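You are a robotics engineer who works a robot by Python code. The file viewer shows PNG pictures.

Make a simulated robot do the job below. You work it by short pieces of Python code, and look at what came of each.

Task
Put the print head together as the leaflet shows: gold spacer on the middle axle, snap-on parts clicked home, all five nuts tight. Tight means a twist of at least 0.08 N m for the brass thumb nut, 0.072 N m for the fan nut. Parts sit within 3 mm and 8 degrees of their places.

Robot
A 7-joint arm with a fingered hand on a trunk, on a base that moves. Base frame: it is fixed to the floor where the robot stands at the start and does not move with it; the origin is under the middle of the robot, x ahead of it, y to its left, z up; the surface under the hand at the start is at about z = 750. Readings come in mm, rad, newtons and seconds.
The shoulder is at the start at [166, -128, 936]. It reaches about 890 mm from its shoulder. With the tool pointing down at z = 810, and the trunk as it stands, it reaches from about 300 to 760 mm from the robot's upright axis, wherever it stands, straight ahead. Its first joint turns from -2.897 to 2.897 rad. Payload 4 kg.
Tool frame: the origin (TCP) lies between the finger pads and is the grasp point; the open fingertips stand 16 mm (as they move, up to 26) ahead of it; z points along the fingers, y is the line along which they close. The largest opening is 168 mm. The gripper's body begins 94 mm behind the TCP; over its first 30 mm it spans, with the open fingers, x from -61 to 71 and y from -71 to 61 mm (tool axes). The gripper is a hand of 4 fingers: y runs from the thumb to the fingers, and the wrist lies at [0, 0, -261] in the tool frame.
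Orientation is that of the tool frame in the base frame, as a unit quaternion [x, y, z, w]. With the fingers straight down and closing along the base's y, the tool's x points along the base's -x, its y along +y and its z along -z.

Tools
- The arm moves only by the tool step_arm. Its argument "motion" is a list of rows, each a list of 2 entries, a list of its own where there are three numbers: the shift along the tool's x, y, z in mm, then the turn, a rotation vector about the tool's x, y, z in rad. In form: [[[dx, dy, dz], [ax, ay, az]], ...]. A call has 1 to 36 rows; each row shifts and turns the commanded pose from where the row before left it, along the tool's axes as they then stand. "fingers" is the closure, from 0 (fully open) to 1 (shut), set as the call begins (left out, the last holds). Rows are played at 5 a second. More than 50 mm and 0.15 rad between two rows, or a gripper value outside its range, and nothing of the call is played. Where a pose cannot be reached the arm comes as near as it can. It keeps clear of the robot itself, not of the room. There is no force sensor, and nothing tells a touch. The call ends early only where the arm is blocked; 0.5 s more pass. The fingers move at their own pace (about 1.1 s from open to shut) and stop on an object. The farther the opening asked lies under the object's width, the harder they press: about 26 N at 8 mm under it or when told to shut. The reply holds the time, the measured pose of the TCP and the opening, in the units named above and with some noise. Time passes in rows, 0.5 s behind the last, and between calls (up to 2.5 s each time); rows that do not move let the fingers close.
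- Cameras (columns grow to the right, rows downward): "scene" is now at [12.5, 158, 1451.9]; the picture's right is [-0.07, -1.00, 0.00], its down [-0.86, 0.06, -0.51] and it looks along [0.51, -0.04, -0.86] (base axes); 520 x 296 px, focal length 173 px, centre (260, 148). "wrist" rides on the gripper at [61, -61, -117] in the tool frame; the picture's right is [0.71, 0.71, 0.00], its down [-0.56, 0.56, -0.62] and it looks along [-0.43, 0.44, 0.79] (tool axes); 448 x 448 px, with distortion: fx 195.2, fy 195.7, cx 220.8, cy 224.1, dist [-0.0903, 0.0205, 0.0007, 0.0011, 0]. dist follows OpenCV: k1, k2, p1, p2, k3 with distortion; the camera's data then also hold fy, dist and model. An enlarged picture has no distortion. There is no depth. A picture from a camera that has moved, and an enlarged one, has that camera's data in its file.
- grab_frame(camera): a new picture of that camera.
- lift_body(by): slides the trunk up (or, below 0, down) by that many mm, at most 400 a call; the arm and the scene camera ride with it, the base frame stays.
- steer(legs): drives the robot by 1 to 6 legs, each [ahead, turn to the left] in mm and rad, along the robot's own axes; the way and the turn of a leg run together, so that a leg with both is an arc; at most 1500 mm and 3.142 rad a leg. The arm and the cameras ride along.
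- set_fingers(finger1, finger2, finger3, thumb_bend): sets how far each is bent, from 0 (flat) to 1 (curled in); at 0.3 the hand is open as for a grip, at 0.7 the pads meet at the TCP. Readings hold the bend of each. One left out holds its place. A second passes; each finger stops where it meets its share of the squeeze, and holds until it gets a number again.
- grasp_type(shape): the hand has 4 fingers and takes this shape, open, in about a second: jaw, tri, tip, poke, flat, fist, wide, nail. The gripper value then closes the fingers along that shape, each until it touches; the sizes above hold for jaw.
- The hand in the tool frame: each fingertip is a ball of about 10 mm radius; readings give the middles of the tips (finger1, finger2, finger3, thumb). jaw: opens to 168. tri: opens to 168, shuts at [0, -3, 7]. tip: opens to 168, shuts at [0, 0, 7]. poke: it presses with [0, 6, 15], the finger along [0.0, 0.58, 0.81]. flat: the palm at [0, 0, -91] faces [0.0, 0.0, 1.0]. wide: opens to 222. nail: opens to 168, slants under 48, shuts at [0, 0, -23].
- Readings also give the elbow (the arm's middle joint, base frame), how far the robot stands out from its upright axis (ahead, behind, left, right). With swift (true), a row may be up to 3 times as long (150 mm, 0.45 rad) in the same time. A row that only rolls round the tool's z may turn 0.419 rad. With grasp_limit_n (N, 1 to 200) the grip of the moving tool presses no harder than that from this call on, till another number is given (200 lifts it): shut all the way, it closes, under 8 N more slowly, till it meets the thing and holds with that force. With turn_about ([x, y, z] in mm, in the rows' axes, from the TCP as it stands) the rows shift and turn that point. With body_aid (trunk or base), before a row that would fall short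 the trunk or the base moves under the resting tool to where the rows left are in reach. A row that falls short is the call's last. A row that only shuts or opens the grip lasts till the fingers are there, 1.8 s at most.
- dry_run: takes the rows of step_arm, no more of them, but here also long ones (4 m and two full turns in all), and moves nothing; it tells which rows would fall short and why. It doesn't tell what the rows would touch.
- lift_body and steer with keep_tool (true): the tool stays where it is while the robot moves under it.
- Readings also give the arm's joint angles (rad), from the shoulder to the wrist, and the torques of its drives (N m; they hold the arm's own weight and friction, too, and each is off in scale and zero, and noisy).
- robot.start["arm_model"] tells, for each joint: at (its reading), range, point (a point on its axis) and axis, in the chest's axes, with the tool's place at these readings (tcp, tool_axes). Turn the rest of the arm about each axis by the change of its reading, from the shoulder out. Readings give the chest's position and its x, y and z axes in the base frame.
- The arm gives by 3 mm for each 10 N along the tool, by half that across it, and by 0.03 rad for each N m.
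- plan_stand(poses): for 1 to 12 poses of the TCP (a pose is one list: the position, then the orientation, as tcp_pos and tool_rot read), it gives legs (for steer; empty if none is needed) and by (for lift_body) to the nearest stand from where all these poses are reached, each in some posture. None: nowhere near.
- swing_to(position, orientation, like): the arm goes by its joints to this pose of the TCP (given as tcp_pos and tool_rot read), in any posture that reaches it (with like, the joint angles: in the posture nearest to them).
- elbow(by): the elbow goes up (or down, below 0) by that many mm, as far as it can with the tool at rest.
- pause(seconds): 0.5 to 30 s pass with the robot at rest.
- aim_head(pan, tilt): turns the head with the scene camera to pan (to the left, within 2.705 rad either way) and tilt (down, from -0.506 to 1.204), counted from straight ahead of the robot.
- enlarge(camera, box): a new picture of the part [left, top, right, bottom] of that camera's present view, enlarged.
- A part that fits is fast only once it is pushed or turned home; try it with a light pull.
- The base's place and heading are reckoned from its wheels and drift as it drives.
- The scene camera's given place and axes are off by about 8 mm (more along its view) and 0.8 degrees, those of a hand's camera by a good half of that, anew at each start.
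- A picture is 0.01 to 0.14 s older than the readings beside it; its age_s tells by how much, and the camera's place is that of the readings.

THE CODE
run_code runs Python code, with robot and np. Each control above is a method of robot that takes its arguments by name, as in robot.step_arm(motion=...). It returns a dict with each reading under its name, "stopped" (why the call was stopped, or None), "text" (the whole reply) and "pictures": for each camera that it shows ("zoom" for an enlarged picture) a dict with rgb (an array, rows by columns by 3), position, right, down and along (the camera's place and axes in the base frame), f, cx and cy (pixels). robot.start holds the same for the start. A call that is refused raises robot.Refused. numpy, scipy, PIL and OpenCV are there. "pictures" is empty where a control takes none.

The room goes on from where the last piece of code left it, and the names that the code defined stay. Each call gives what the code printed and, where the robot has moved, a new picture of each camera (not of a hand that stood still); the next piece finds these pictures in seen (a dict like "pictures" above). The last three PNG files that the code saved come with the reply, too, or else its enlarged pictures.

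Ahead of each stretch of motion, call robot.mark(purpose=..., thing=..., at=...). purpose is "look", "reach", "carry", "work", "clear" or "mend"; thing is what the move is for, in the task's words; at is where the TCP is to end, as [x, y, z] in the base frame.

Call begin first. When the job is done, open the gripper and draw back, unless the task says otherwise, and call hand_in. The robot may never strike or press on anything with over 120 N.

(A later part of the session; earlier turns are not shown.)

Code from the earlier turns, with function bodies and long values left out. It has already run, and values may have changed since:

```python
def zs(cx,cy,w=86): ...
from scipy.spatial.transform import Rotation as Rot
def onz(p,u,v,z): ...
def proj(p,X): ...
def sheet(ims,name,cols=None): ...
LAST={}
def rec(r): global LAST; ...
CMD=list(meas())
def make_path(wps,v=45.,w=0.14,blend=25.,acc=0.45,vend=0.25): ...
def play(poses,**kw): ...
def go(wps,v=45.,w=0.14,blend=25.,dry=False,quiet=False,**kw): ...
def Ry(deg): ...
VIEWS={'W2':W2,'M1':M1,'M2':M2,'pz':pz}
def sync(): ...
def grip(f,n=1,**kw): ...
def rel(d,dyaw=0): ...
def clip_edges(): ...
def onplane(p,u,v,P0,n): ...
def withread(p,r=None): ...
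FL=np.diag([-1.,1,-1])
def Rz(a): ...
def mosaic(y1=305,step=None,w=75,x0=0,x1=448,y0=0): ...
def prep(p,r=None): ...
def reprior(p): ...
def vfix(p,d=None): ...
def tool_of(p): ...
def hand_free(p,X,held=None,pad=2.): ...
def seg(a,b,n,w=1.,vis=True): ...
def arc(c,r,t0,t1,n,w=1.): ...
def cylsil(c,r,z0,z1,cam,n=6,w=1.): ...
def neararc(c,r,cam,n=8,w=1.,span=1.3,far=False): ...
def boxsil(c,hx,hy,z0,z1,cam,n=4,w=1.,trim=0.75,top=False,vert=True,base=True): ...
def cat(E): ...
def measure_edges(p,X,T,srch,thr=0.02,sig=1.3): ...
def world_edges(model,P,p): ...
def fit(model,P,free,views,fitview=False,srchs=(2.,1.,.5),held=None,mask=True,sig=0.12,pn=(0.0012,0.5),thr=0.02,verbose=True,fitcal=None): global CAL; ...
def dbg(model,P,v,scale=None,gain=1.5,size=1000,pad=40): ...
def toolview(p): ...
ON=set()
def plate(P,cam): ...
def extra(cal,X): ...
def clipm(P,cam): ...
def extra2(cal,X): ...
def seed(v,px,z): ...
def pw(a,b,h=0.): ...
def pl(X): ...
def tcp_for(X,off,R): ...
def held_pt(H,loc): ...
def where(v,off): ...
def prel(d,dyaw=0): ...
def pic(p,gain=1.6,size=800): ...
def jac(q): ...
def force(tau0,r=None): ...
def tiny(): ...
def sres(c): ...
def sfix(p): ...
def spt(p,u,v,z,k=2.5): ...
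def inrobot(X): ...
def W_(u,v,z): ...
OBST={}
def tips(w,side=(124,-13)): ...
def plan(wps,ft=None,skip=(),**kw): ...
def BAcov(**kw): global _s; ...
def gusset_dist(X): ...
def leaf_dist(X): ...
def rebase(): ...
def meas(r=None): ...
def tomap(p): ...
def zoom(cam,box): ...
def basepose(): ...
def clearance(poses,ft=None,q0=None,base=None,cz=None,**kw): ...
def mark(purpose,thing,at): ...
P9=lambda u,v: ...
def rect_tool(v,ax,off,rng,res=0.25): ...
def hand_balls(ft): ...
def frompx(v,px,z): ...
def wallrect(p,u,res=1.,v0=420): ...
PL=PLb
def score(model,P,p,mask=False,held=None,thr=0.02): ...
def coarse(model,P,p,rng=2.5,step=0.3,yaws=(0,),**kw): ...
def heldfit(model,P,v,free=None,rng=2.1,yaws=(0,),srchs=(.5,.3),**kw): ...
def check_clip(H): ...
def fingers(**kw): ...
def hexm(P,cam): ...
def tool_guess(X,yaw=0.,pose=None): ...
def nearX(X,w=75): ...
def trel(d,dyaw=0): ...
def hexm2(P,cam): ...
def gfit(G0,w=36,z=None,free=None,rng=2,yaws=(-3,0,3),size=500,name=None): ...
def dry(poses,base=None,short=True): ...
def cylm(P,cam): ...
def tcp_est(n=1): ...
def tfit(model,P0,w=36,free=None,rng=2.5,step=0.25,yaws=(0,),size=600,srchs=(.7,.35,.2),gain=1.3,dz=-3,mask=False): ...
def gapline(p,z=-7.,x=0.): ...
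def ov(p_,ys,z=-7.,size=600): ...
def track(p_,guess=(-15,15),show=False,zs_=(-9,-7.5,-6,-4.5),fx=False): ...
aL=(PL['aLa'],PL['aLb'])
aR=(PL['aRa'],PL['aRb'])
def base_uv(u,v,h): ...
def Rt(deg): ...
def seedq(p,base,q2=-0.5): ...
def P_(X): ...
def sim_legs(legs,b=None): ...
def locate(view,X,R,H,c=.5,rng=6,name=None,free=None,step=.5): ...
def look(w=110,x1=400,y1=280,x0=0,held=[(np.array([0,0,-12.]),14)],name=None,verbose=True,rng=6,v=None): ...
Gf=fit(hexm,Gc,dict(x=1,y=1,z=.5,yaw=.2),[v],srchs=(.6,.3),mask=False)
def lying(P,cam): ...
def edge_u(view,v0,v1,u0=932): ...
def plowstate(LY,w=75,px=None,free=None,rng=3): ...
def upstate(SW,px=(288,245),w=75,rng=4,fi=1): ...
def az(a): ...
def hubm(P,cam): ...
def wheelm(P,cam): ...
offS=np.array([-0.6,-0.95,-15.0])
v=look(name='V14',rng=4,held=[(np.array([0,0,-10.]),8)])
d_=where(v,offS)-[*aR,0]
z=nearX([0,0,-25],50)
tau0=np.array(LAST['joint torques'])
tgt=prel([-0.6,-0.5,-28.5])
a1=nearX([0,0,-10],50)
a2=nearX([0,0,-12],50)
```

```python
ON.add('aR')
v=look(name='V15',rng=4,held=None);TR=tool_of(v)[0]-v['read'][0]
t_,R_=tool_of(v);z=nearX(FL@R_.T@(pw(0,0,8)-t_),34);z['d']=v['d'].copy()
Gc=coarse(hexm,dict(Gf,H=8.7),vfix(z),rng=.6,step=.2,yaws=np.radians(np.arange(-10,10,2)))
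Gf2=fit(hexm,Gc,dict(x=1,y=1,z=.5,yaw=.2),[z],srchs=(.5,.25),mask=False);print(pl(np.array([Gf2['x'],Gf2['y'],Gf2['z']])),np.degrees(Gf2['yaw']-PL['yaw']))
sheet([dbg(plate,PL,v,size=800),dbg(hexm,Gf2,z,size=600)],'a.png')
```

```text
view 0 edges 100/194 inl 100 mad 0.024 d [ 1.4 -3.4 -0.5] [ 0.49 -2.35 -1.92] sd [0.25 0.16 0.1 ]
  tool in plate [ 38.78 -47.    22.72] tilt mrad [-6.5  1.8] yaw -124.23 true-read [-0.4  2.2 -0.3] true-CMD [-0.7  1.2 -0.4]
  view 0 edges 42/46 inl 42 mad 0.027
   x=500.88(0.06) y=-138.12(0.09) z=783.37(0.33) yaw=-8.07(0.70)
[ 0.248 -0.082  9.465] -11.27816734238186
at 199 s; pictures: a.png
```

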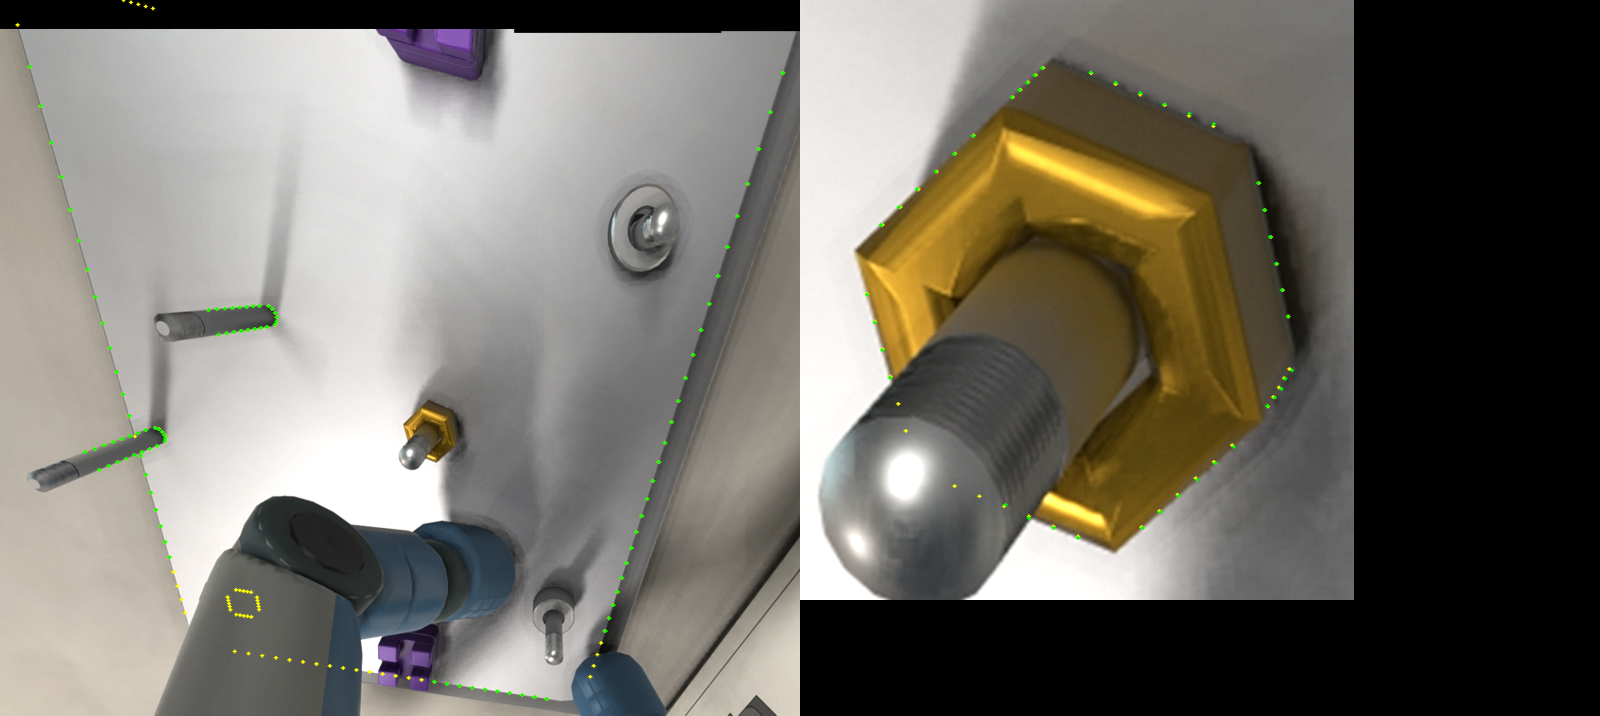

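```python
ims=[]
for nm in('V9','V11','V12','V13','V14','V15'):
    vv=VIEWS[nm]
    Gc=coarse(hexm,dict(Gf2),vfix(vv),rng=.6,step=.3,yaws=np.radians(np.arange(-30,30,3)))
    g_=fit(hexm,Gc,dict(x=1,y=1,z=.5,yaw=.2),[vv],srchs=(.6,.3),mask=False,verbose=False);print(nm,round(np.degrees(g_['yaw']-PL['yaw']),1));ims.append(dbg(hexm,g_,vv,size=300,pad=15))
sheet(ims,'a.png',6)
```

```text
V9 -11.0
V11 -10.6
V12 -11.4
V13 -11.4
V14 -11.5
V15 -11.3
at 199 s; pictures: a.png
```

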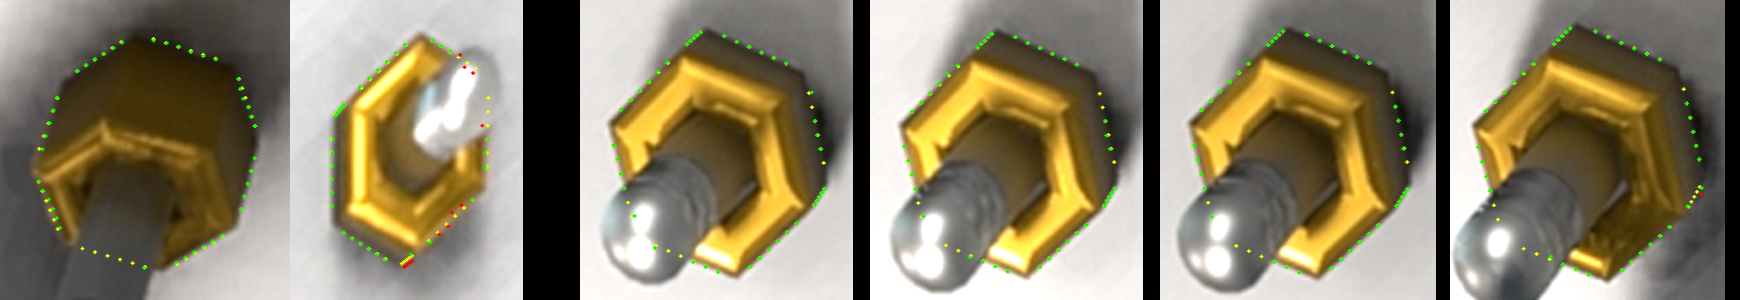

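```python
def Rp_(deg): return Ry(deg+np.degrees(PL['yaw']))
EST=np.array([-0.3,1.5,-0.6])
pg=pw(0,0,19)+Rp_(-71.3)@FL@np.array([0.4,0.4,0])*0-EST
wps=[rel([0,0,36]),(pg+[0,0,40],Rp_(-71.3)),(pg,Rp_(-71.3))]
w_,q_=plan(wps,ft=tips(26),skip=('plate',),blend=10);print(dry(make_path(wps+[(pg,Rp_(-60))],blend=10)))
mark('reach','gold spacer',pg)
go(wps,v=35,blend=10,fingers=0.85,grasp_limit_n=2.5)
t_,R_=meas();G0=dict(x=0,y=0,z=-10.3,yaw=np.radians(60),R=6.42,H=8.7,c=.4)
Ga,i1=gfit(G0,w=44,rng=3);i1.save('a.png')
```

```text
clear {'ik': (-0.0, 26), 'arm-leaf': (172.1, 0), 'hand-leaf': (44.7, 0), 'wall': (321.4, 2), 'table': (24.0, 26), 'aR': (6.8, 0), 'aM': (7.8, 26)} q [ 1.51 -1.56  0.43  2.55 -0.    0.16 -0.47]
every row is in reach
t 201.6 tcp [ 501.9 -140.3  793.1] err [ 1.  -0.8 -0.4] roterr mrad [-2.  1.  2.] yaw -68.0 w 27.3
   q [1.784, -1.817, 0.508, 2.363, 0.002, 0.271, -0.487] tau [0.62, -1.04, -10.77, -1.63, 0.02, -0.16, -0.02] cz 1107.8 tips [0.4, 20.2, 4.9] [0.2, -21.0, 5.3]
  view 0 edges 43/46 inl 43 mad 0.040
   x=1.57(0.18) y=0.37(0.18) z=-11.11(0.39) yaw=61.46(0.88)
at 202 s; pictures: scene, wrist, a.png
```

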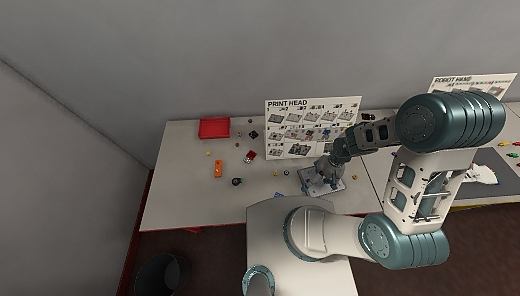

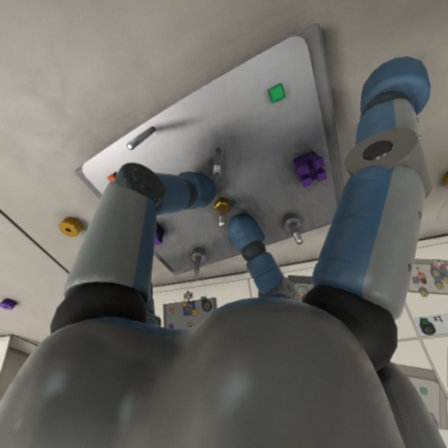

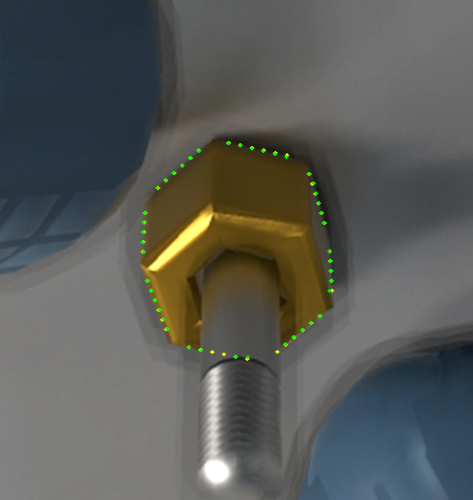

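```python
mark('work','gold spacer',CMD[0])
play([trel([1.3,0.1,-0.6])]);print(LAST['fingertips'])
grip(1.0,3,grasp_limit_n=2.5)
play([rel([0,0,0],10.5)])
grip(0.85,1,grasp_limit_n=10)
v=look(name='V16',rng=4,held=None)
t_,R_=tool_of(v);z=nearX(FL@R_.T@(pw(0,0,8)-t_),40);z['d']=v['d'].copy()
Gc=coarse(hexm,dict(Gf2),vfix(z),rng=.8,step=.2,yaws=np.radians(np.arange(-4,20,2)))
Gf3=fit(hexm,Gc,dict(x=1,y=1,z=.5,yaw=.2),[z],srchs=(.5,.25),mask=False);print(pl(np.array([Gf3['x'],Gf3['y'],Gf3['z']])),np.degrees(Gf3['yaw']-PL['yaw']))
dbg(hexm,Gf3,z,size=500,pad=100).save('a.png')
```

```text
[[114.2, -0.1, -4.4], [0.4, 20.2, 4.9], [-112.9, -0.3, -5.5], [0.2, -21.0, 5.3]]
t 204.1 tcp [ 502.  -140.7  793. ] err [0.5 0.  0.1] roterr mrad [-2.  1.  2.] yaw -68.0 w 8.2
   q [1.784, -1.812, 0.508, 2.363, 0.003, 0.272, -0.492] tau [-0.12, -0.66, -10.33, -1.82, -0.14, -0.13, -0.01] cz 1107.4 tips [0.2, 13.9, 6.3] [0.2, -12.6, 6.9]
t 206.1 tcp [ 501.5 -140.   791.8] err [-0.   0.7 -1.1] roterr mrad [-3. -1. -1.] yaw -57.6 w 29.8
   q [1.763, -1.796, 0.506, 2.375, 0.003, 0.26, -0.67] tau [0.0, -0.25, -10.28, -2.22, -0.13, -0.14, -0.05] cz 1107.3 tips [0.2, 17.7, 3.3] [0.0, -17.5, 3.9]
  view 0 edges 143/194 inl 140 mad 0.030 d [ 4.6 -1.5  1. ] [ 1.64 -1.45 -0.46] sd [0.13 0.11 0.04]
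  tool in plate [-0.62 -0.24 17.99] tilt mrad [-4.7 -2.6] yaw -60.99 true-read [-1.5  1.7  0.1] true-CMD [-1.5  2.4 -1. ]
  view 0 edges 41/46 inl 36 mad 0.065
   x=499.93(0.21) y=-138.08(0.06) z=782.96(0.35) yaw=-3.07(0.93)
[-0.691  0.011  9.06 ] -6.2783786573602764
at 206 s; pictures: scene, wrist, a.png
```

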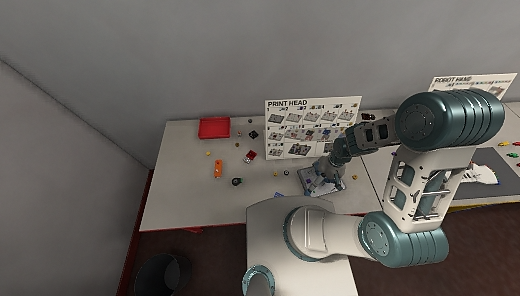

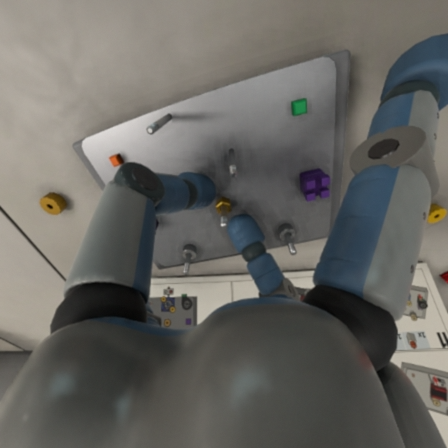

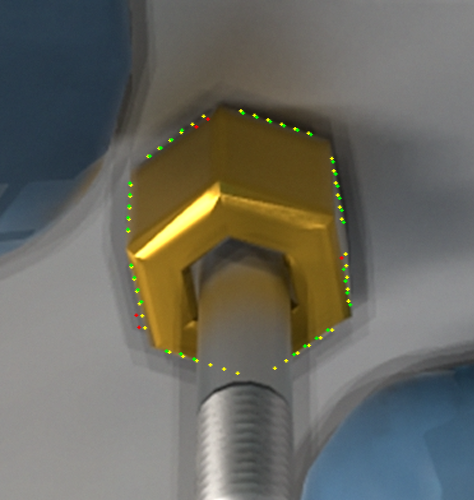

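```python
EST=np.array([-0.8,2.0,-0.8]);W1=np.array([562.,11.4,761])
Rw=Rt(-55)
mark('reach','wheel',W1+[0,0,70])
go([rel([0,0,42]),(W1+[-5,-10,78]-EST,Rw)],blend=15,fingers=0.6);print(LAST['fingertips'])
r=rec(robot.grasp_type(shape='jaw'));print(LAST['time_s'],LAST['fingertips'])
wps=[(W1+[0,0,24]-EST,Rw)]
def jaw(w): r=w/2+10;return [[r,0,7],[0,r,7],[-r,0,7],[0,-r,7]]
grip(0.77,1);print(LAST['fingertips'])
plan(wps,ft=jaw(38),skip=('wheel1',))
go(wps,v=30)
P0=dict(tool_guess(W1-TR,pose=(tcp_est(),meas()[1])),yaw=0);print(P0)
WT,iw=tfit(wheelm,P0,w=60,rng=4,step=.5,free=dict(x=3,y=3,z=1.5));sheet([iw,pic(nearX([0,0,-15],110),size=600)],'a.png')
```

```text
t 207.7 tcp [556.4   0.  840.8] err [-1.4  0.6  1. ] roterr mrad [-6.  1. -4.] yaw -63.2 w 66.0
   q [1.524, -2.068, 0.41, 2.227, 0.007, 0.51, -0.065] tau [0.57, -0.32, -10.97, -3.15, -0.1, -0.06, -0.06] cz 1107.6 tips [-0.1, 42.5, 6.9] [0.3, -43.3, 6.9]
[[124.1, 0.1, -13.5], [-0.1, 42.5, 6.9], [-123.5, 0.0, -12.6], [0.3, -43.3, 6.9]]
208.6 [[95.1, -0.1, 6.2], [0.8, 92.4, 8.2], [-92.9, -0.5, 5.8], [0.2, -92.1, 6.4]]
t 211.2 tcp [556.5  -0.3 840.7] err [-1.3  0.3  0.9] roterr mrad [-4.  0.  1.] yaw -62.9 w 37.6
   q [1.525, -2.068, 0.41, 2.227, 0.005, 0.508, -0.07] tau [0.34, -0.4, -10.83, -3.29, -0.04, -0.04, -0.03] cz 1107.6 tips [0.2, 27.4, 7.0] [0.5, -28.2, 6.7]
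[[28.1, 0.1, 7.7], [0.2, 27.4, 7.0], [-28.5, 0.3, 7.2], [0.5, -28.2, 6.7]]
clear {'ik': (-0.0, 6), 'arm-leaf': (169.9, 6), 'hand-leaf': (54.2, 6), 'wall': (331.6, 6), 'table': (16.3, 6)} q [ 1.5  -2.07  0.6   2.18 -0.    0.35 -0.04]
t 212.5 tcp [561.7   9.6 784.8] err [-1.1  0.2 -1. ] roterr mrad [-4.  0.  1.] yaw -62.9 w 38.4
   q [1.499, -2.072, 0.604, 2.18, 0.005, 0.361, -0.038] tau [0.29, -0.79, -12.05, -2.51, -0.12, -0.11, 0.0] cz 1105.4 tips [0.0, 29.8, 7.0] [0.2, -28.4, 7.1]
{'x': np.float64(0.4028369951561352), 'y': np.float64(0.27120665493940616), 'z': np.float64(-23.29977770787222), 'yaw': 0, 'rx': 0, 'ry': 0}
  view 0 edges 40/40 inl 40 mad 0.036
   x=1.04(0.17) y=2.13(0.17) z=-26.61(0.38)
at 213 s; pictures: scene, wrist, a.png
```

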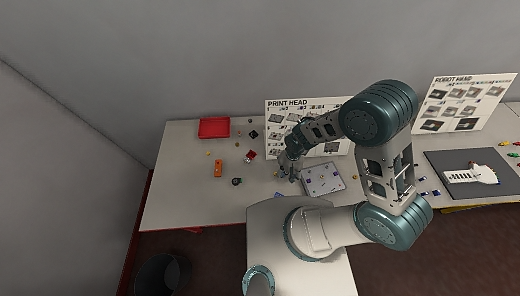

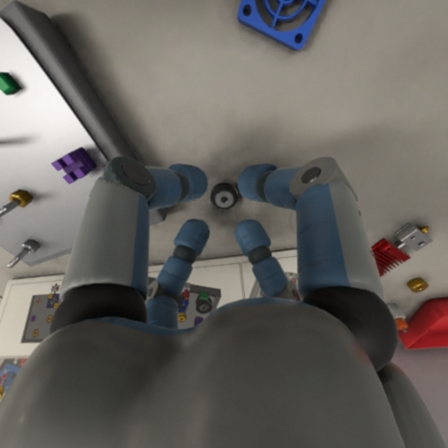

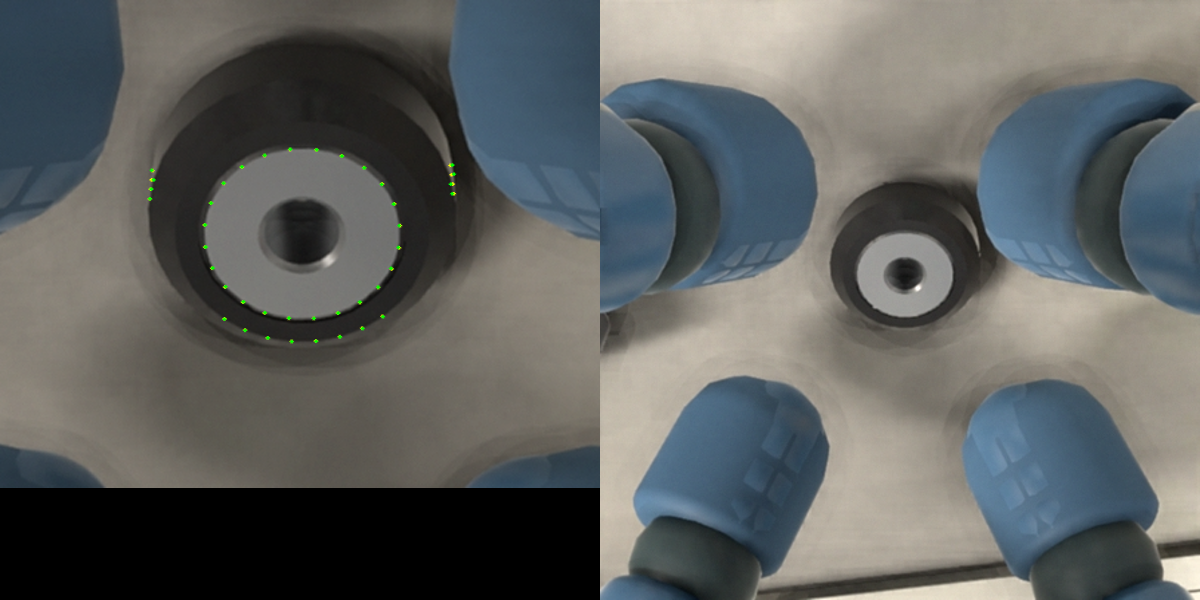

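```python
def wheelm(P,cam):
    return [arc((0,0,0),7.57,0,2*np.pi,24),neararc((0,0,0),9.7,cam,n=8,span=.6,far=True)]+cylsil((0,0),11.95,-8.,-2.5,cam,n=4)
tau0=np.array(LAST['joint torques'])
tgt=trel([1.0,2.1,-16.9]);mark('reach','wheel',tgt[0])
go([trel([1.0,2.1,-8]),tgt],v=12,blend=3,fingers=0.81);print(force(tau0))
mark('work','wheel',CMD[0])
grip(1.0,3,grasp_limit_n=3);print(force(tau0),LAST['fingertips'])
WT,iw=tfit(wheelm,dict(WT,x=0,y=0,z=-9.3),w=60,rng=2,step=.4,free=dict(x=3,y=3,z=1.5));sheet([iw,pic(nearX([0,0,-10],90),size=600)],'a.png')
```

```text
t 213.8 tcp [564.2   9.  768.3] err [-0.9 -0.5 -0.6] roterr mrad [-4.  0.  1.] yaw -62.9 w 31.2
   q [1.489, -2.058, 0.661, 2.166, 0.005, 0.318, -0.042] tau [0.45, -0.53, -12.16, -1.84, -0.02, 0.02, -0.05] cz 1105.5 tips [-0.6, 18.4, 2.8] [-0.1, -20.0, 4.3]
[-0.501 -0.596  0.368]
t 215.4 tcp [564.2   7.8 768.4] err [-0.9 -1.7 -0.5] roterr mrad [-4.  0.  1.] yaw -62.9 w 18.9
   q [1.487, -2.058, 0.665, 2.164, 0.005, 0.316, -0.04] tau [0.24, -0.43, -12.59, -1.9, -0.06, -0.06, -0.05] cz 1105.4 tips [-0.4, 23.6, 7.1] [-0.3, -13.6, 7.1]
[-0.339 -0.389  1.163] [[21.6, -0.3, 5.3], [-0.4, 23.6, 7.1], [-21.1, -0.4, 5.4], [-0.3, -13.6, 7.1]]
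  view 0 edges 20/40 inl 18 mad 0.079
   x=1.90(0.25) y=0.60(0.26) z=-9.73(0.52)
at 215 s; pictures: scene, wrist, a.png
```

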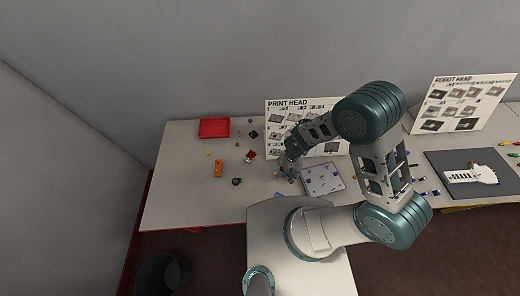

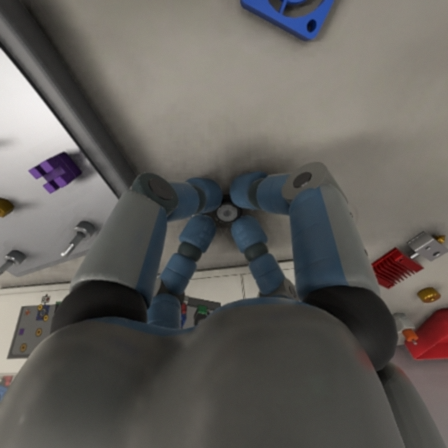

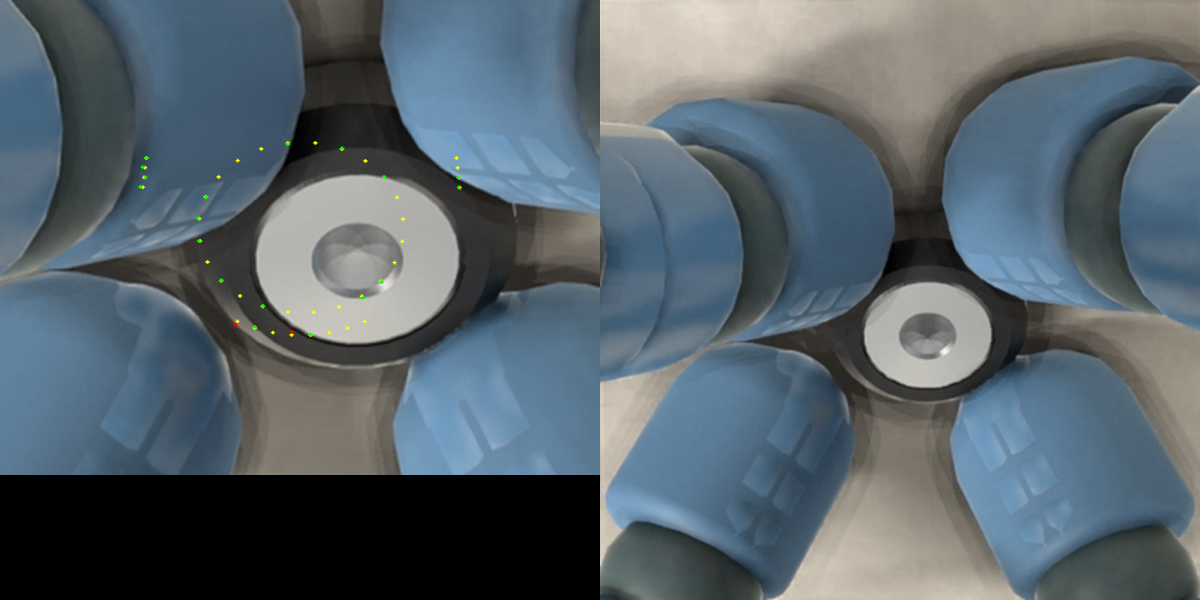

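```python
def hubfit(P0,w=60,rng=3,free=None):
    m=lambda P,cam:[arc((0,0,0),7.57,0,2*np.pi,32),neararc((0,0,0),9.7,cam,n=8,span=.5,far=True)]
    return tfit(m,P0,w=w,rng=rng,step=.4,free=free or dict(x=3,y=3,z=1.),size=500)
WT,i1=hubfit(dict(WT,x=0,y=5,z=-9.3))
mark('carry','wheel',CMD[0]+[0,0,8])
play([rel([0,0,0]),rel([0,0,3]),rel([0,0,8])]);print(LAST['fingertips'])
WT2,i2=hubfit(WT,free=dict(x=3,y=3,z=1,rx=.1,ry=.1));sheet([i1,i2],'a.png')
```

```text
view 0 edges 39/40 inl 39 mad 0.023
   x=0.58(0.17) y=5.17(0.19) z=-9.01(0.35)
[[21.6, -0.3, 5.3], [-0.4, 23.6, 7.1], [-21.1, -0.4, 5.4], [-0.3, -13.6, 7.1]]
  view 0 edges 37/40 inl 37 mad 0.011
   x=0.59(0.25) y=5.30(0.28) z=-9.15(0.55) rx=0.29(0.68) ry=0.15(0.68)
at 216 s; pictures: scene, wrist, a.png
```

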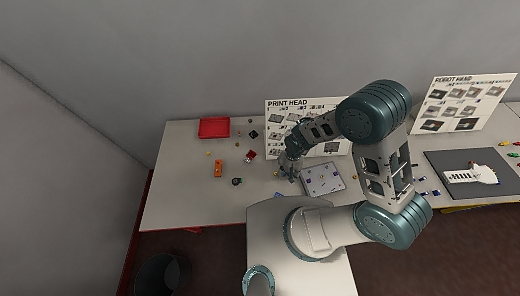

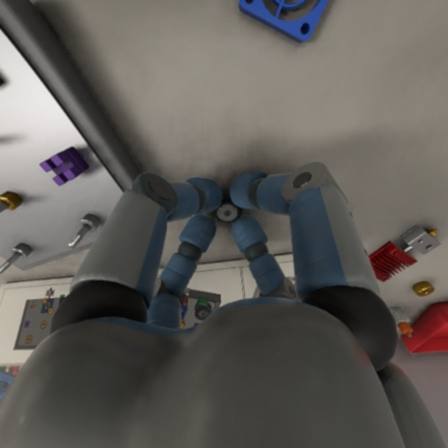

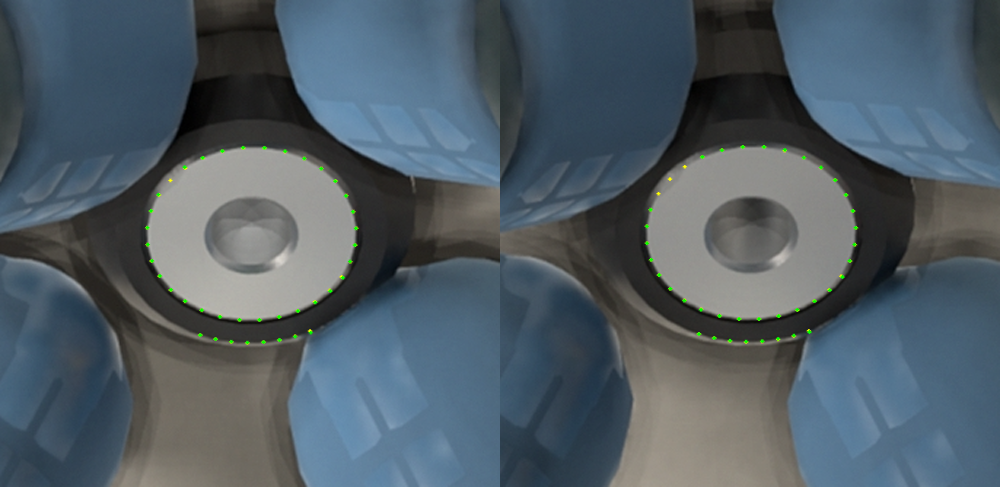

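```python
OBST.pop('wheel1',None)
def hover(name,ab,off,R,h,via,v=35,blend=15,held=None,skip=(),lookkw={}):
    pg=tcp_for(pw(*ab,h),off,R)-EST
    wps=via+[(pg+[0,0,12],R),(pg,R)]
    w_,q_=plan(wps,ft=LAST['fingertips'],blend=blend,skip=skip)
    assert w_['hand-leaf'][0]>5 and w_['ik'][0]>-.5
    mark('carry',name,pg);go(wps,v=v,blend=blend)
def check(ab,off,held=None,rng=4,name=None):
    global EST,TR
    v=look(name=name,rng=rng,held=held or [(np.array(off)+[0,0,5],13)]);t=tool_of(v)[0];EST=t-CMD[0];TR=t-v['read'][0]
    d=where(v,off)-[*ab,0];print('part rel target',d.round(2));return v,d
offW=np.array([0.58,5.2,-19.5])
hover('wheel',aL,offW,Rw,36,[rel([0,-4,62])])
WT2,i2=hubfit(WT);offW=np.array([WT2['x'],WT2['y'],WT2['z']-10.4])
v,d_=check(aL,offW);sheet([i2,dbg(plate,PL,v,size=900)],'a.png')
```

```text
clear {'ik': (-0.0, 15), 'arm-leaf': (166.1, 0), 'hand-leaf': (54.4, 0), 'wall': (330.3, 3), 'table': (12.6, 0)} q [ 1.68 -1.89  0.38  2.32 -0.    0.44 -0.4 ]
t 218.1 tcp [535.3 -95.1 832.1] err [ 1.6 -0.   1.9] roterr mrad [-3. -1.  1.] yaw -62.9 w 18.5
   q [1.684, -1.895, 0.393, 2.316, 0.002, 0.433, -0.4] tau [-0.18, -0.77, -10.47, -2.76, 0.02, 0.05, 0.01] cz 1108.5 tips [-0.4, 23.6, 7.1] [-0.3, -13.6, 7.1]
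  view 0 edges 39/40 inl 39 mad 0.019
   x=0.67(0.16) y=5.39(0.18) z=-9.22(0.34)
  view 0 edges 144/194 inl 136 mad 0.031 d [ 3.  -2.1  0.6] [ 2.41 -1.53 -0.61] sd [0.25 0.19 0.19]
  tool in plate [35.34 43.34 57.07] tilt mrad [-3.3 -2. ] yaw -66.33 true-read [-1.8  2.3 -1.1] true-CMD [-0.2  2.3  0.8]
part rel target [ 0.75  0.2  37.43]
at 218 s; pictures: scene, wrist, a.png
```

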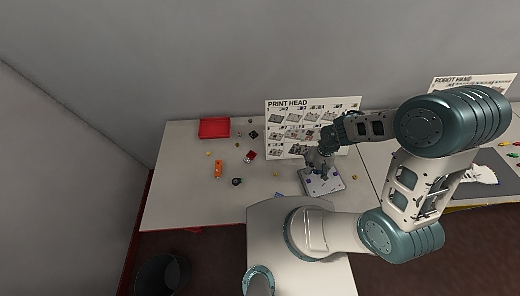

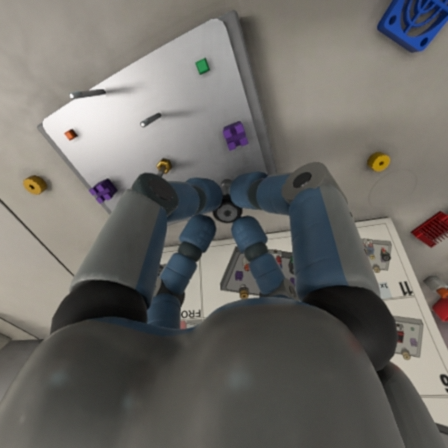

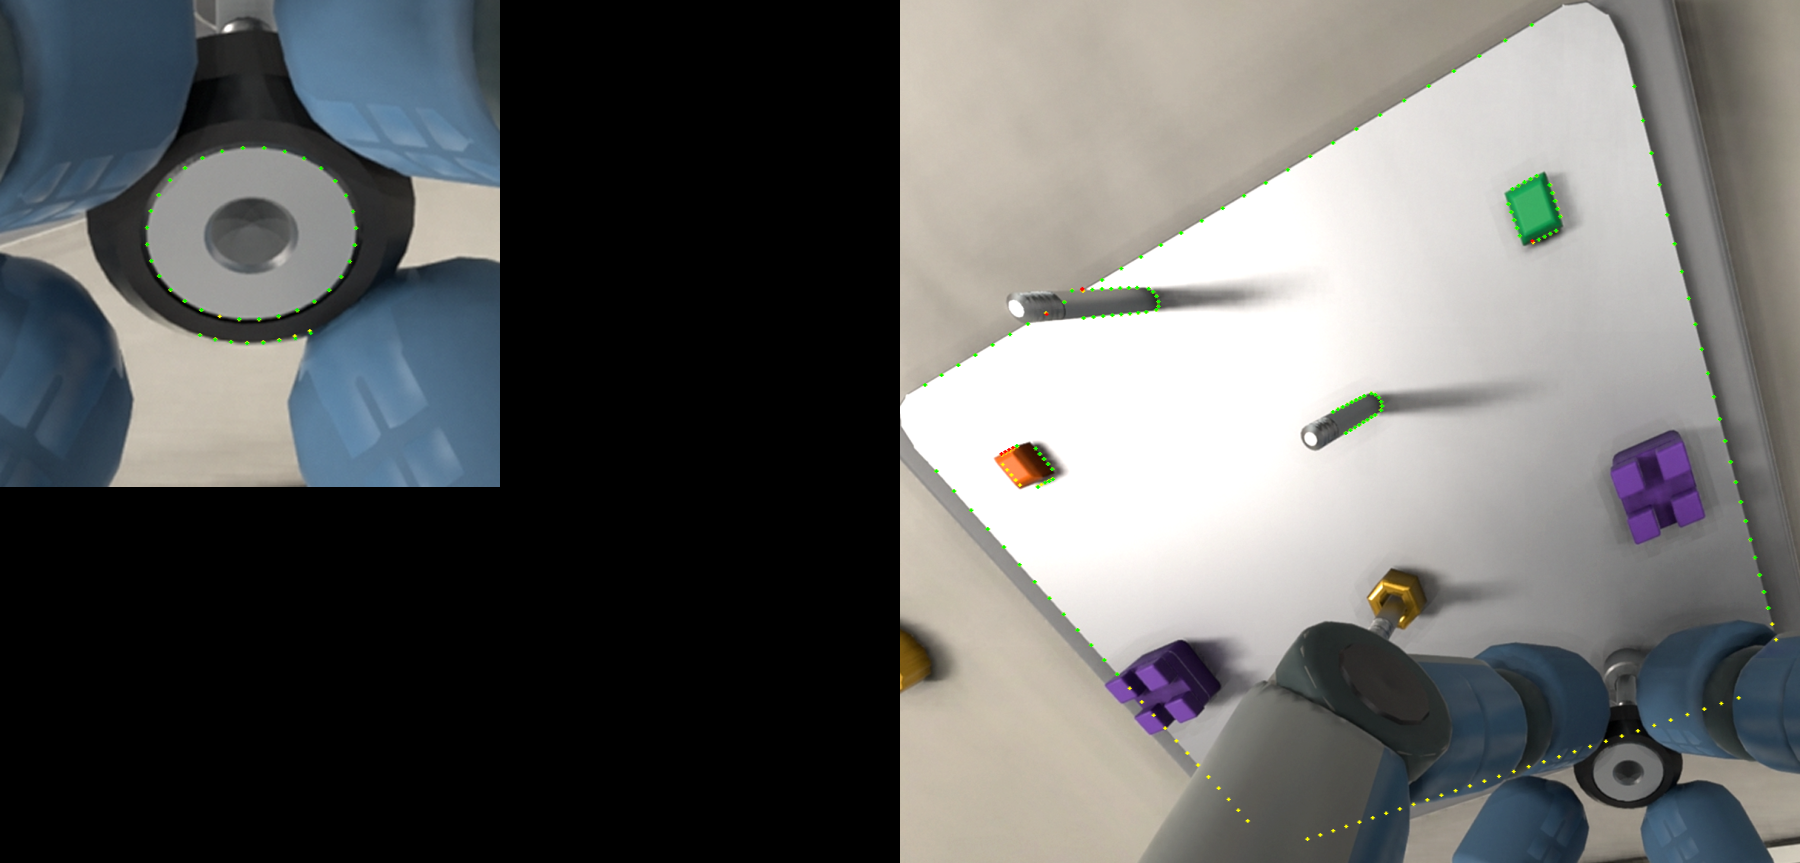

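```python
tau0=np.array(LAST['joint torques'])
c_=[-d_[0],-d_[1]]
tgt=prel([*c_,9.6-d_[2]]);mark('carry','wheel',tgt[0])
go([prel([*c_,-3]),prel([*c_,-12]),tgt],v=8,blend=1);print(force(tau0))
WT2,i2=hubfit(WT,free=dict(x=3,y=3,z=2,rx=.1,ry=.1));i2.save('a.png')
```

```text
t 219.8 tcp [532.5 -95.6 801. ] err [-0.5 -0.3 -1.4] roterr mrad [-3. -1.  1.] yaw -62.9 w 7.1
   q [1.672, -1.885, 0.494, 2.318, 0.003, 0.332, -0.396] tau [-0.2, -0.56, -10.61, -2.19, -0.01, -0.18, 0.0] cz 1108.5 tips [-0.2, 20.8, 6.6] [-0.1, -7.0, 7.2]
[ 0.498  0.077 -1.712]
  view 0 edges 16/40 inl 14 mad 0.056
   x=0.06(0.51) y=7.77(0.55) z=-9.09(1.10) rx=-0.18(1.11) ry=-0.29(1.57)
at 220 s; pictures: scene, wrist, a.png
```

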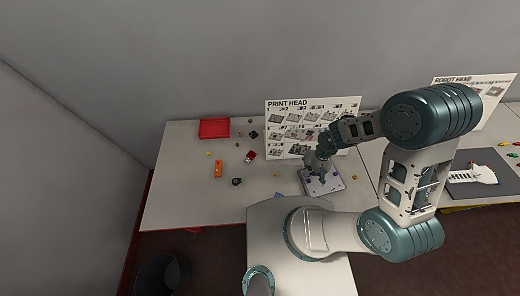

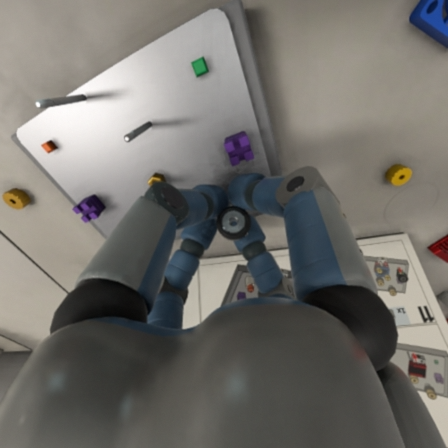

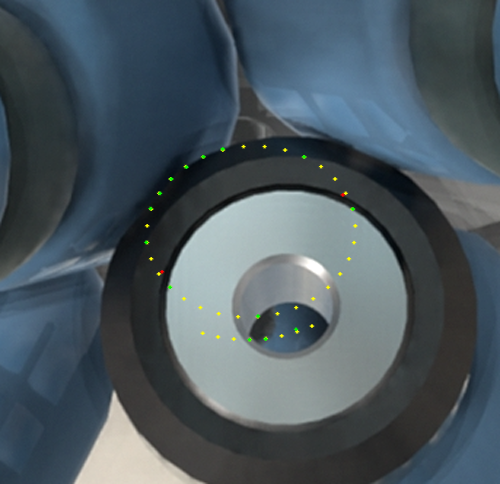

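```python
a1=nearX([0,6,0],80)
m=lambda P,cam:[arc((0,0,0),7.57,0,2*np.pi,32),arc((0,0,0),9.7,0,2*np.pi,24,.5),arc((0,0,-.3),3.0,0,2*np.pi,12,.5)]
tv=toolview(nearX([0,6,8],56))
best=None
X0=onz(toolview(a1),230,262,8.)
print(X0,LAST['fingertips'])
v=look(name='V17',rng=3,held=[(np.array([0,5,5.]),14)]);t_,R_=tool_of(v);print('axle tip in tool',FL@R_.T@(pw(*aL,31)-t_))
q=sfix(robot.grab_frame(camera='scene')['pictures']['scene']);u=proj(q,pw(*aL,25))
sheet([pic(a1,size=700),pic(zs(u[0],u[1],36),size=900)],'a.png')
```

```text
[-0.439  6.509  8.   ] [[19.5, -0.1, 6.6], [-0.2, 20.8, 6.6], [-18.0, 0.5, 7.5], [-0.1, -7.0, 7.2]]
  view 0 edges 140/194 inl 132 mad 0.033 d [ 2.6 -2.7  0.5] [ 2.18 -0.66 -1.64] sd [0.18 0.16 0.16]
  tool in plate [33.34 43.16 28.1 ] tilt mrad [-3.4 -3.8] yaw -66.34 true-read [-1.   2.5  1. ] true-CMD [-1.5  2.2 -0.4]
axle tip in tool [1.198 6.444 2.923]
at 220 s; pictures: a.png
```

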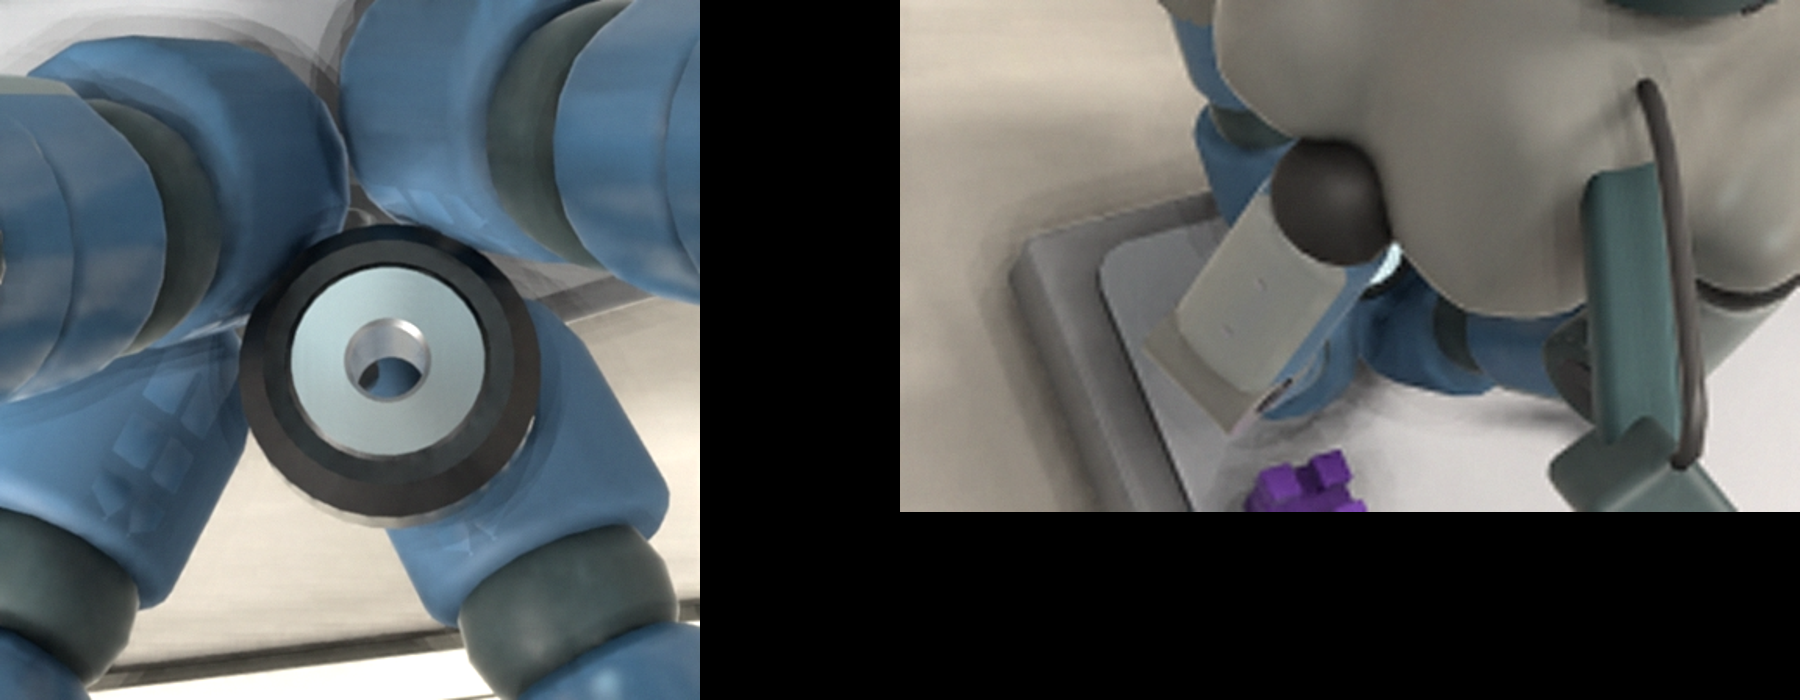

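```python
tv=toolview(nearX([-1,6,9],48))
m=lambda P,cam:[arc((0,0,0),7.57,0,2*np.pi,32),arc((0,0,0),9.7,0,2*np.pi,24,.5),arc((0,0,-2.3),11.95,0,2*np.pi,24,.5),arc((0,0,0),3.3,0,2*np.pi,12,.5),neararc((0,0,-10.2),2.9,cam,n=5,span=.6,far=True)]
res=[]
for zz in(6,10,14):
    X0=onz(toolview(a1),388*448/700,361*448/700,zz)
    for rx,ry in((25,-25),(32,-30),(20,-20)):
        P=dict(x=X0[0],y=X0[1],z=zz,yaw=0,rx=np.radians(rx),ry=np.radians(ry))
        P=fit(m,P,dict(x=5,y=5,z=8,rx=.3,ry=.3),[tv],srchs=(.8,.5,.3),mask=False,verbose=False);res.append((int((abs(tv['dbg'][1])<.1).sum()),P))
n,WP=max(res,key=lambda r:r[0]);WP=fit(m,WP,dict(x=5,y=5,z=8,rx=.3,ry=.3),[tv],srchs=(.3,),mask=False)
Rw_=Rot.from_euler('xyz',[WP['rx'],WP['ry'],0]).as_matrix();nrm=Rw_[:,2];cw=held_pt(WP,[0,0,-5.1]);print('normal',nrm,'tilt',np.degrees(np.arccos(nrm[2])),'centre',cw)
def wd(X):
    L=Rw_.T@(np.array(X)-cw);r=np.hypot(*L[:2]);return L.round(1),round(np.hypot(max(r-12,0),max(abs(L[2])-5.1,0)),1)
for nm,f in zip(('f1','f2','f3','th'),LAST['fingertips']): print(nm,wd(FL@np.array(f)))
print('axle cap centre',wd([1.2,6.44,0.4]))
dbg(m,WP,tv,size=600,pad=60).save('a.png')
```

```text
view 0 edges 96/97 inl 94 mad 0.050
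   x=-6.98(0.13) y=2.48(0.16) z=11.08(0.26) rx=38.11(0.60) ry=-38.02(0.72)
normal [-0.485 -0.617  0.62 ] tilt 51.69376519351259 centre [-4.508  5.628  7.917]
f1 (array([-20.8,  -5.9,   1.8]), np.float64(9.6))
f2 (array([ -5.2,   3.1, -20.6]), np.float64(15.5))
f3 (array([  8.2, -20.1, -17.3]), np.float64(15.6))
th (array([ -5.7, -19. ,  -3.8]), np.float64(7.9))
axle cap centre (array([-0.1, -5.2, -7.9]), np.float64(2.8))
at 220 s; pictures: a.png
```

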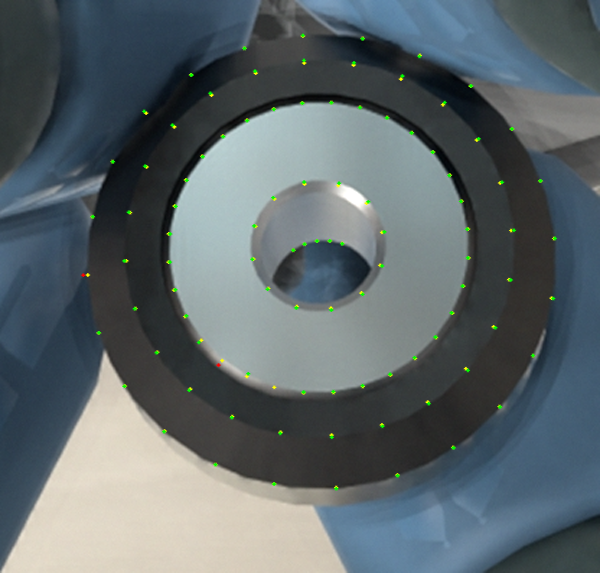

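```python
import inspect
import types
names=[k for k,v in globals().items() if isinstance(v,types.FunctionType)]
print(names)
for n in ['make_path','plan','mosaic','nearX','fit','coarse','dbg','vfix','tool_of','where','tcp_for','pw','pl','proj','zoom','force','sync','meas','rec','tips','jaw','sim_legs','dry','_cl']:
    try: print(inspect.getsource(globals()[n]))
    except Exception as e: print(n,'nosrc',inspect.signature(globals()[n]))
p=robot.grab_frame(camera='wrist')['pictures']['wrist']
pic(p,1.4,900).save('a.png')
```

```text
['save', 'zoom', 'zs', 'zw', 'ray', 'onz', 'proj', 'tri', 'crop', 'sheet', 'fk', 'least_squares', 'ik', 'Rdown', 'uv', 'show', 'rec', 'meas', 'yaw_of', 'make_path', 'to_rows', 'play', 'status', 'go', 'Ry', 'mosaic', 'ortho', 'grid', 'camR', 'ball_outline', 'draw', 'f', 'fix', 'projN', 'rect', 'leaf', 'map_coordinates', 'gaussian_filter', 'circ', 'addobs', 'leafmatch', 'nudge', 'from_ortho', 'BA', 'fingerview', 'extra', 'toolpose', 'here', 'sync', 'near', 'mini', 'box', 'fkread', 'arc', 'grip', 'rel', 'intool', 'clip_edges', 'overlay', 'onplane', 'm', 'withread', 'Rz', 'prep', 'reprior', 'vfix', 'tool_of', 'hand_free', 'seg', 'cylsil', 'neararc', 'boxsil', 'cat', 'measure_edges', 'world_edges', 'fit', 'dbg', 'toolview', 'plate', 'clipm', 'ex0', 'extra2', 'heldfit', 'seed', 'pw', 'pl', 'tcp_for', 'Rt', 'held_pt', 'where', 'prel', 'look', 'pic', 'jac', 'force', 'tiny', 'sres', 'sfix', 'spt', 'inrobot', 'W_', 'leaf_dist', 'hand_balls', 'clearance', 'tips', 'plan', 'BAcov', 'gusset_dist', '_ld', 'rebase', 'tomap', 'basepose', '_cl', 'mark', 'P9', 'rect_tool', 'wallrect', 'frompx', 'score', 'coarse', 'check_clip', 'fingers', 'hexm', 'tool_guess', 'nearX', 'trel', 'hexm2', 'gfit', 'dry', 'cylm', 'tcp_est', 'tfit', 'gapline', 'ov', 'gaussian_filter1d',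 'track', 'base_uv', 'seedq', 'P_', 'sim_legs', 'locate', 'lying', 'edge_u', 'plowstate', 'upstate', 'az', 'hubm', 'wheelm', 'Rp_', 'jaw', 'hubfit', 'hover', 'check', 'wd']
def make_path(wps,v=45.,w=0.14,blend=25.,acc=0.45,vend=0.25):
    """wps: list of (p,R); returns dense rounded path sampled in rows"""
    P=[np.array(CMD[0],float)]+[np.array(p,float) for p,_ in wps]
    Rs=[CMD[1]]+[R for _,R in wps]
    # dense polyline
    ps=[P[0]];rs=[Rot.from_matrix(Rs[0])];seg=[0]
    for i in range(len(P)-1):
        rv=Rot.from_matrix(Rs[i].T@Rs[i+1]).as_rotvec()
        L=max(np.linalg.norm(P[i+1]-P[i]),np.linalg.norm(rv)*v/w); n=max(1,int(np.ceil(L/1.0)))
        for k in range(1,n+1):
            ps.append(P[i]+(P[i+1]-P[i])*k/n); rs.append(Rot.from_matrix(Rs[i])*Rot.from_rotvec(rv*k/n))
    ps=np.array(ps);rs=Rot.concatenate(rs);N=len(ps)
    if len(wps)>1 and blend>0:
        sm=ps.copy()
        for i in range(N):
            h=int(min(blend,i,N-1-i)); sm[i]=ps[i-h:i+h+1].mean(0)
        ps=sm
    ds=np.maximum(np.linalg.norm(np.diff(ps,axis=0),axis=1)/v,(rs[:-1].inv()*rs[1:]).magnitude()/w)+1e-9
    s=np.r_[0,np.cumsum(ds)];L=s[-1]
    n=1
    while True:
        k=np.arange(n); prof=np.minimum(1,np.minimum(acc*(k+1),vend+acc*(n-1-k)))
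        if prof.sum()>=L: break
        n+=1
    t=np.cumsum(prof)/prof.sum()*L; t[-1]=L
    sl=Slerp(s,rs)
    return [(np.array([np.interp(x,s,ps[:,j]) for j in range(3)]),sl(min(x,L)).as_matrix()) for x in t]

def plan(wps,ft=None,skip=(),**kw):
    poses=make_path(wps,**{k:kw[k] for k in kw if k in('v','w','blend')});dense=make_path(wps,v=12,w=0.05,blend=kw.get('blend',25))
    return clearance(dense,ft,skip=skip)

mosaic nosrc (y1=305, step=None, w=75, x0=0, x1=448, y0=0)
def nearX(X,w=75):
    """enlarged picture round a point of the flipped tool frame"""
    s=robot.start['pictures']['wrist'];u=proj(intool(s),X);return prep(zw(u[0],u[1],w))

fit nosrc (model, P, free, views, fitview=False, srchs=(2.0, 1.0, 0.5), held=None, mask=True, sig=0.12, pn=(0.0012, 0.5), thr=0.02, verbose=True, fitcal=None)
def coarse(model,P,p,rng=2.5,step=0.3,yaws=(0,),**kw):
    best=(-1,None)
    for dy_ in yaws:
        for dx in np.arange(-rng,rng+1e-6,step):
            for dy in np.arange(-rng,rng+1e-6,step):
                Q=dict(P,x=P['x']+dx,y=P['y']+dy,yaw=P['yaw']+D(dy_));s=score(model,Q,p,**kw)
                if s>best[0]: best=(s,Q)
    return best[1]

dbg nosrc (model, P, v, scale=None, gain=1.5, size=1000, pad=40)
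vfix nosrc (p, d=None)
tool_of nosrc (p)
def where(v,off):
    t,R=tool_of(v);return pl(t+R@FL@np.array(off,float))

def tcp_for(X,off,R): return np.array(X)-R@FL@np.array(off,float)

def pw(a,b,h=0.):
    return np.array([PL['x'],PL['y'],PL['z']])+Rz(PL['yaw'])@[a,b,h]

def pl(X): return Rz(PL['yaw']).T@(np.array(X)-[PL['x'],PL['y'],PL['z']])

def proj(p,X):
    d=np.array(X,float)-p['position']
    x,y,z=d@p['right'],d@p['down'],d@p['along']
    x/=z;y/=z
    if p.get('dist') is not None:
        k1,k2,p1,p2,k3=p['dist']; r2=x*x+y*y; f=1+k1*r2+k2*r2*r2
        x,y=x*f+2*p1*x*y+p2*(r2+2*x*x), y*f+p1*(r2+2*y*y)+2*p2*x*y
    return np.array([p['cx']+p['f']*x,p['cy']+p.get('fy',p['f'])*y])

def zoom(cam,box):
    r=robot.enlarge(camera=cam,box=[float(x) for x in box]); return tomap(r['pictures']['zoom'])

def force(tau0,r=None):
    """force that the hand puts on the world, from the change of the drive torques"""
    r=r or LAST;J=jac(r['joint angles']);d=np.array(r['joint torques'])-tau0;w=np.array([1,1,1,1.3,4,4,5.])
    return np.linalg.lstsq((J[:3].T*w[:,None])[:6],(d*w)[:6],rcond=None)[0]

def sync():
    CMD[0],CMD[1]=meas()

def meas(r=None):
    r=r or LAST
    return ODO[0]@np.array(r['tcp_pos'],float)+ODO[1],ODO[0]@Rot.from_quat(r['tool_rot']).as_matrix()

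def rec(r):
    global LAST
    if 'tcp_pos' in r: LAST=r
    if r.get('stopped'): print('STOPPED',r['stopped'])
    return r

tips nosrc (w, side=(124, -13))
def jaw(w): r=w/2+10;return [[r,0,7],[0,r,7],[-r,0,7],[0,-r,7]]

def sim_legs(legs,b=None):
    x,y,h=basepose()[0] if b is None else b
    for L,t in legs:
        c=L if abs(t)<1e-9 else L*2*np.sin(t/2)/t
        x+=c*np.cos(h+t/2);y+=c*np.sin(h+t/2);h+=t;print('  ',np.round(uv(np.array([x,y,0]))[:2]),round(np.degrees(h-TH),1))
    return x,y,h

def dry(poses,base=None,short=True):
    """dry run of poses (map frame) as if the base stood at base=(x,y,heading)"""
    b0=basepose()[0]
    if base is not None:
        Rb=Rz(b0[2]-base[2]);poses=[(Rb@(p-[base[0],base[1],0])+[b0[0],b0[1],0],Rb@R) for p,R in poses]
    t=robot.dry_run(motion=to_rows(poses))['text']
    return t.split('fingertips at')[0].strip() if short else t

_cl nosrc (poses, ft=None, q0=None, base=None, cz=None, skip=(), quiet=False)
at 220 s; pictures: a.png
```

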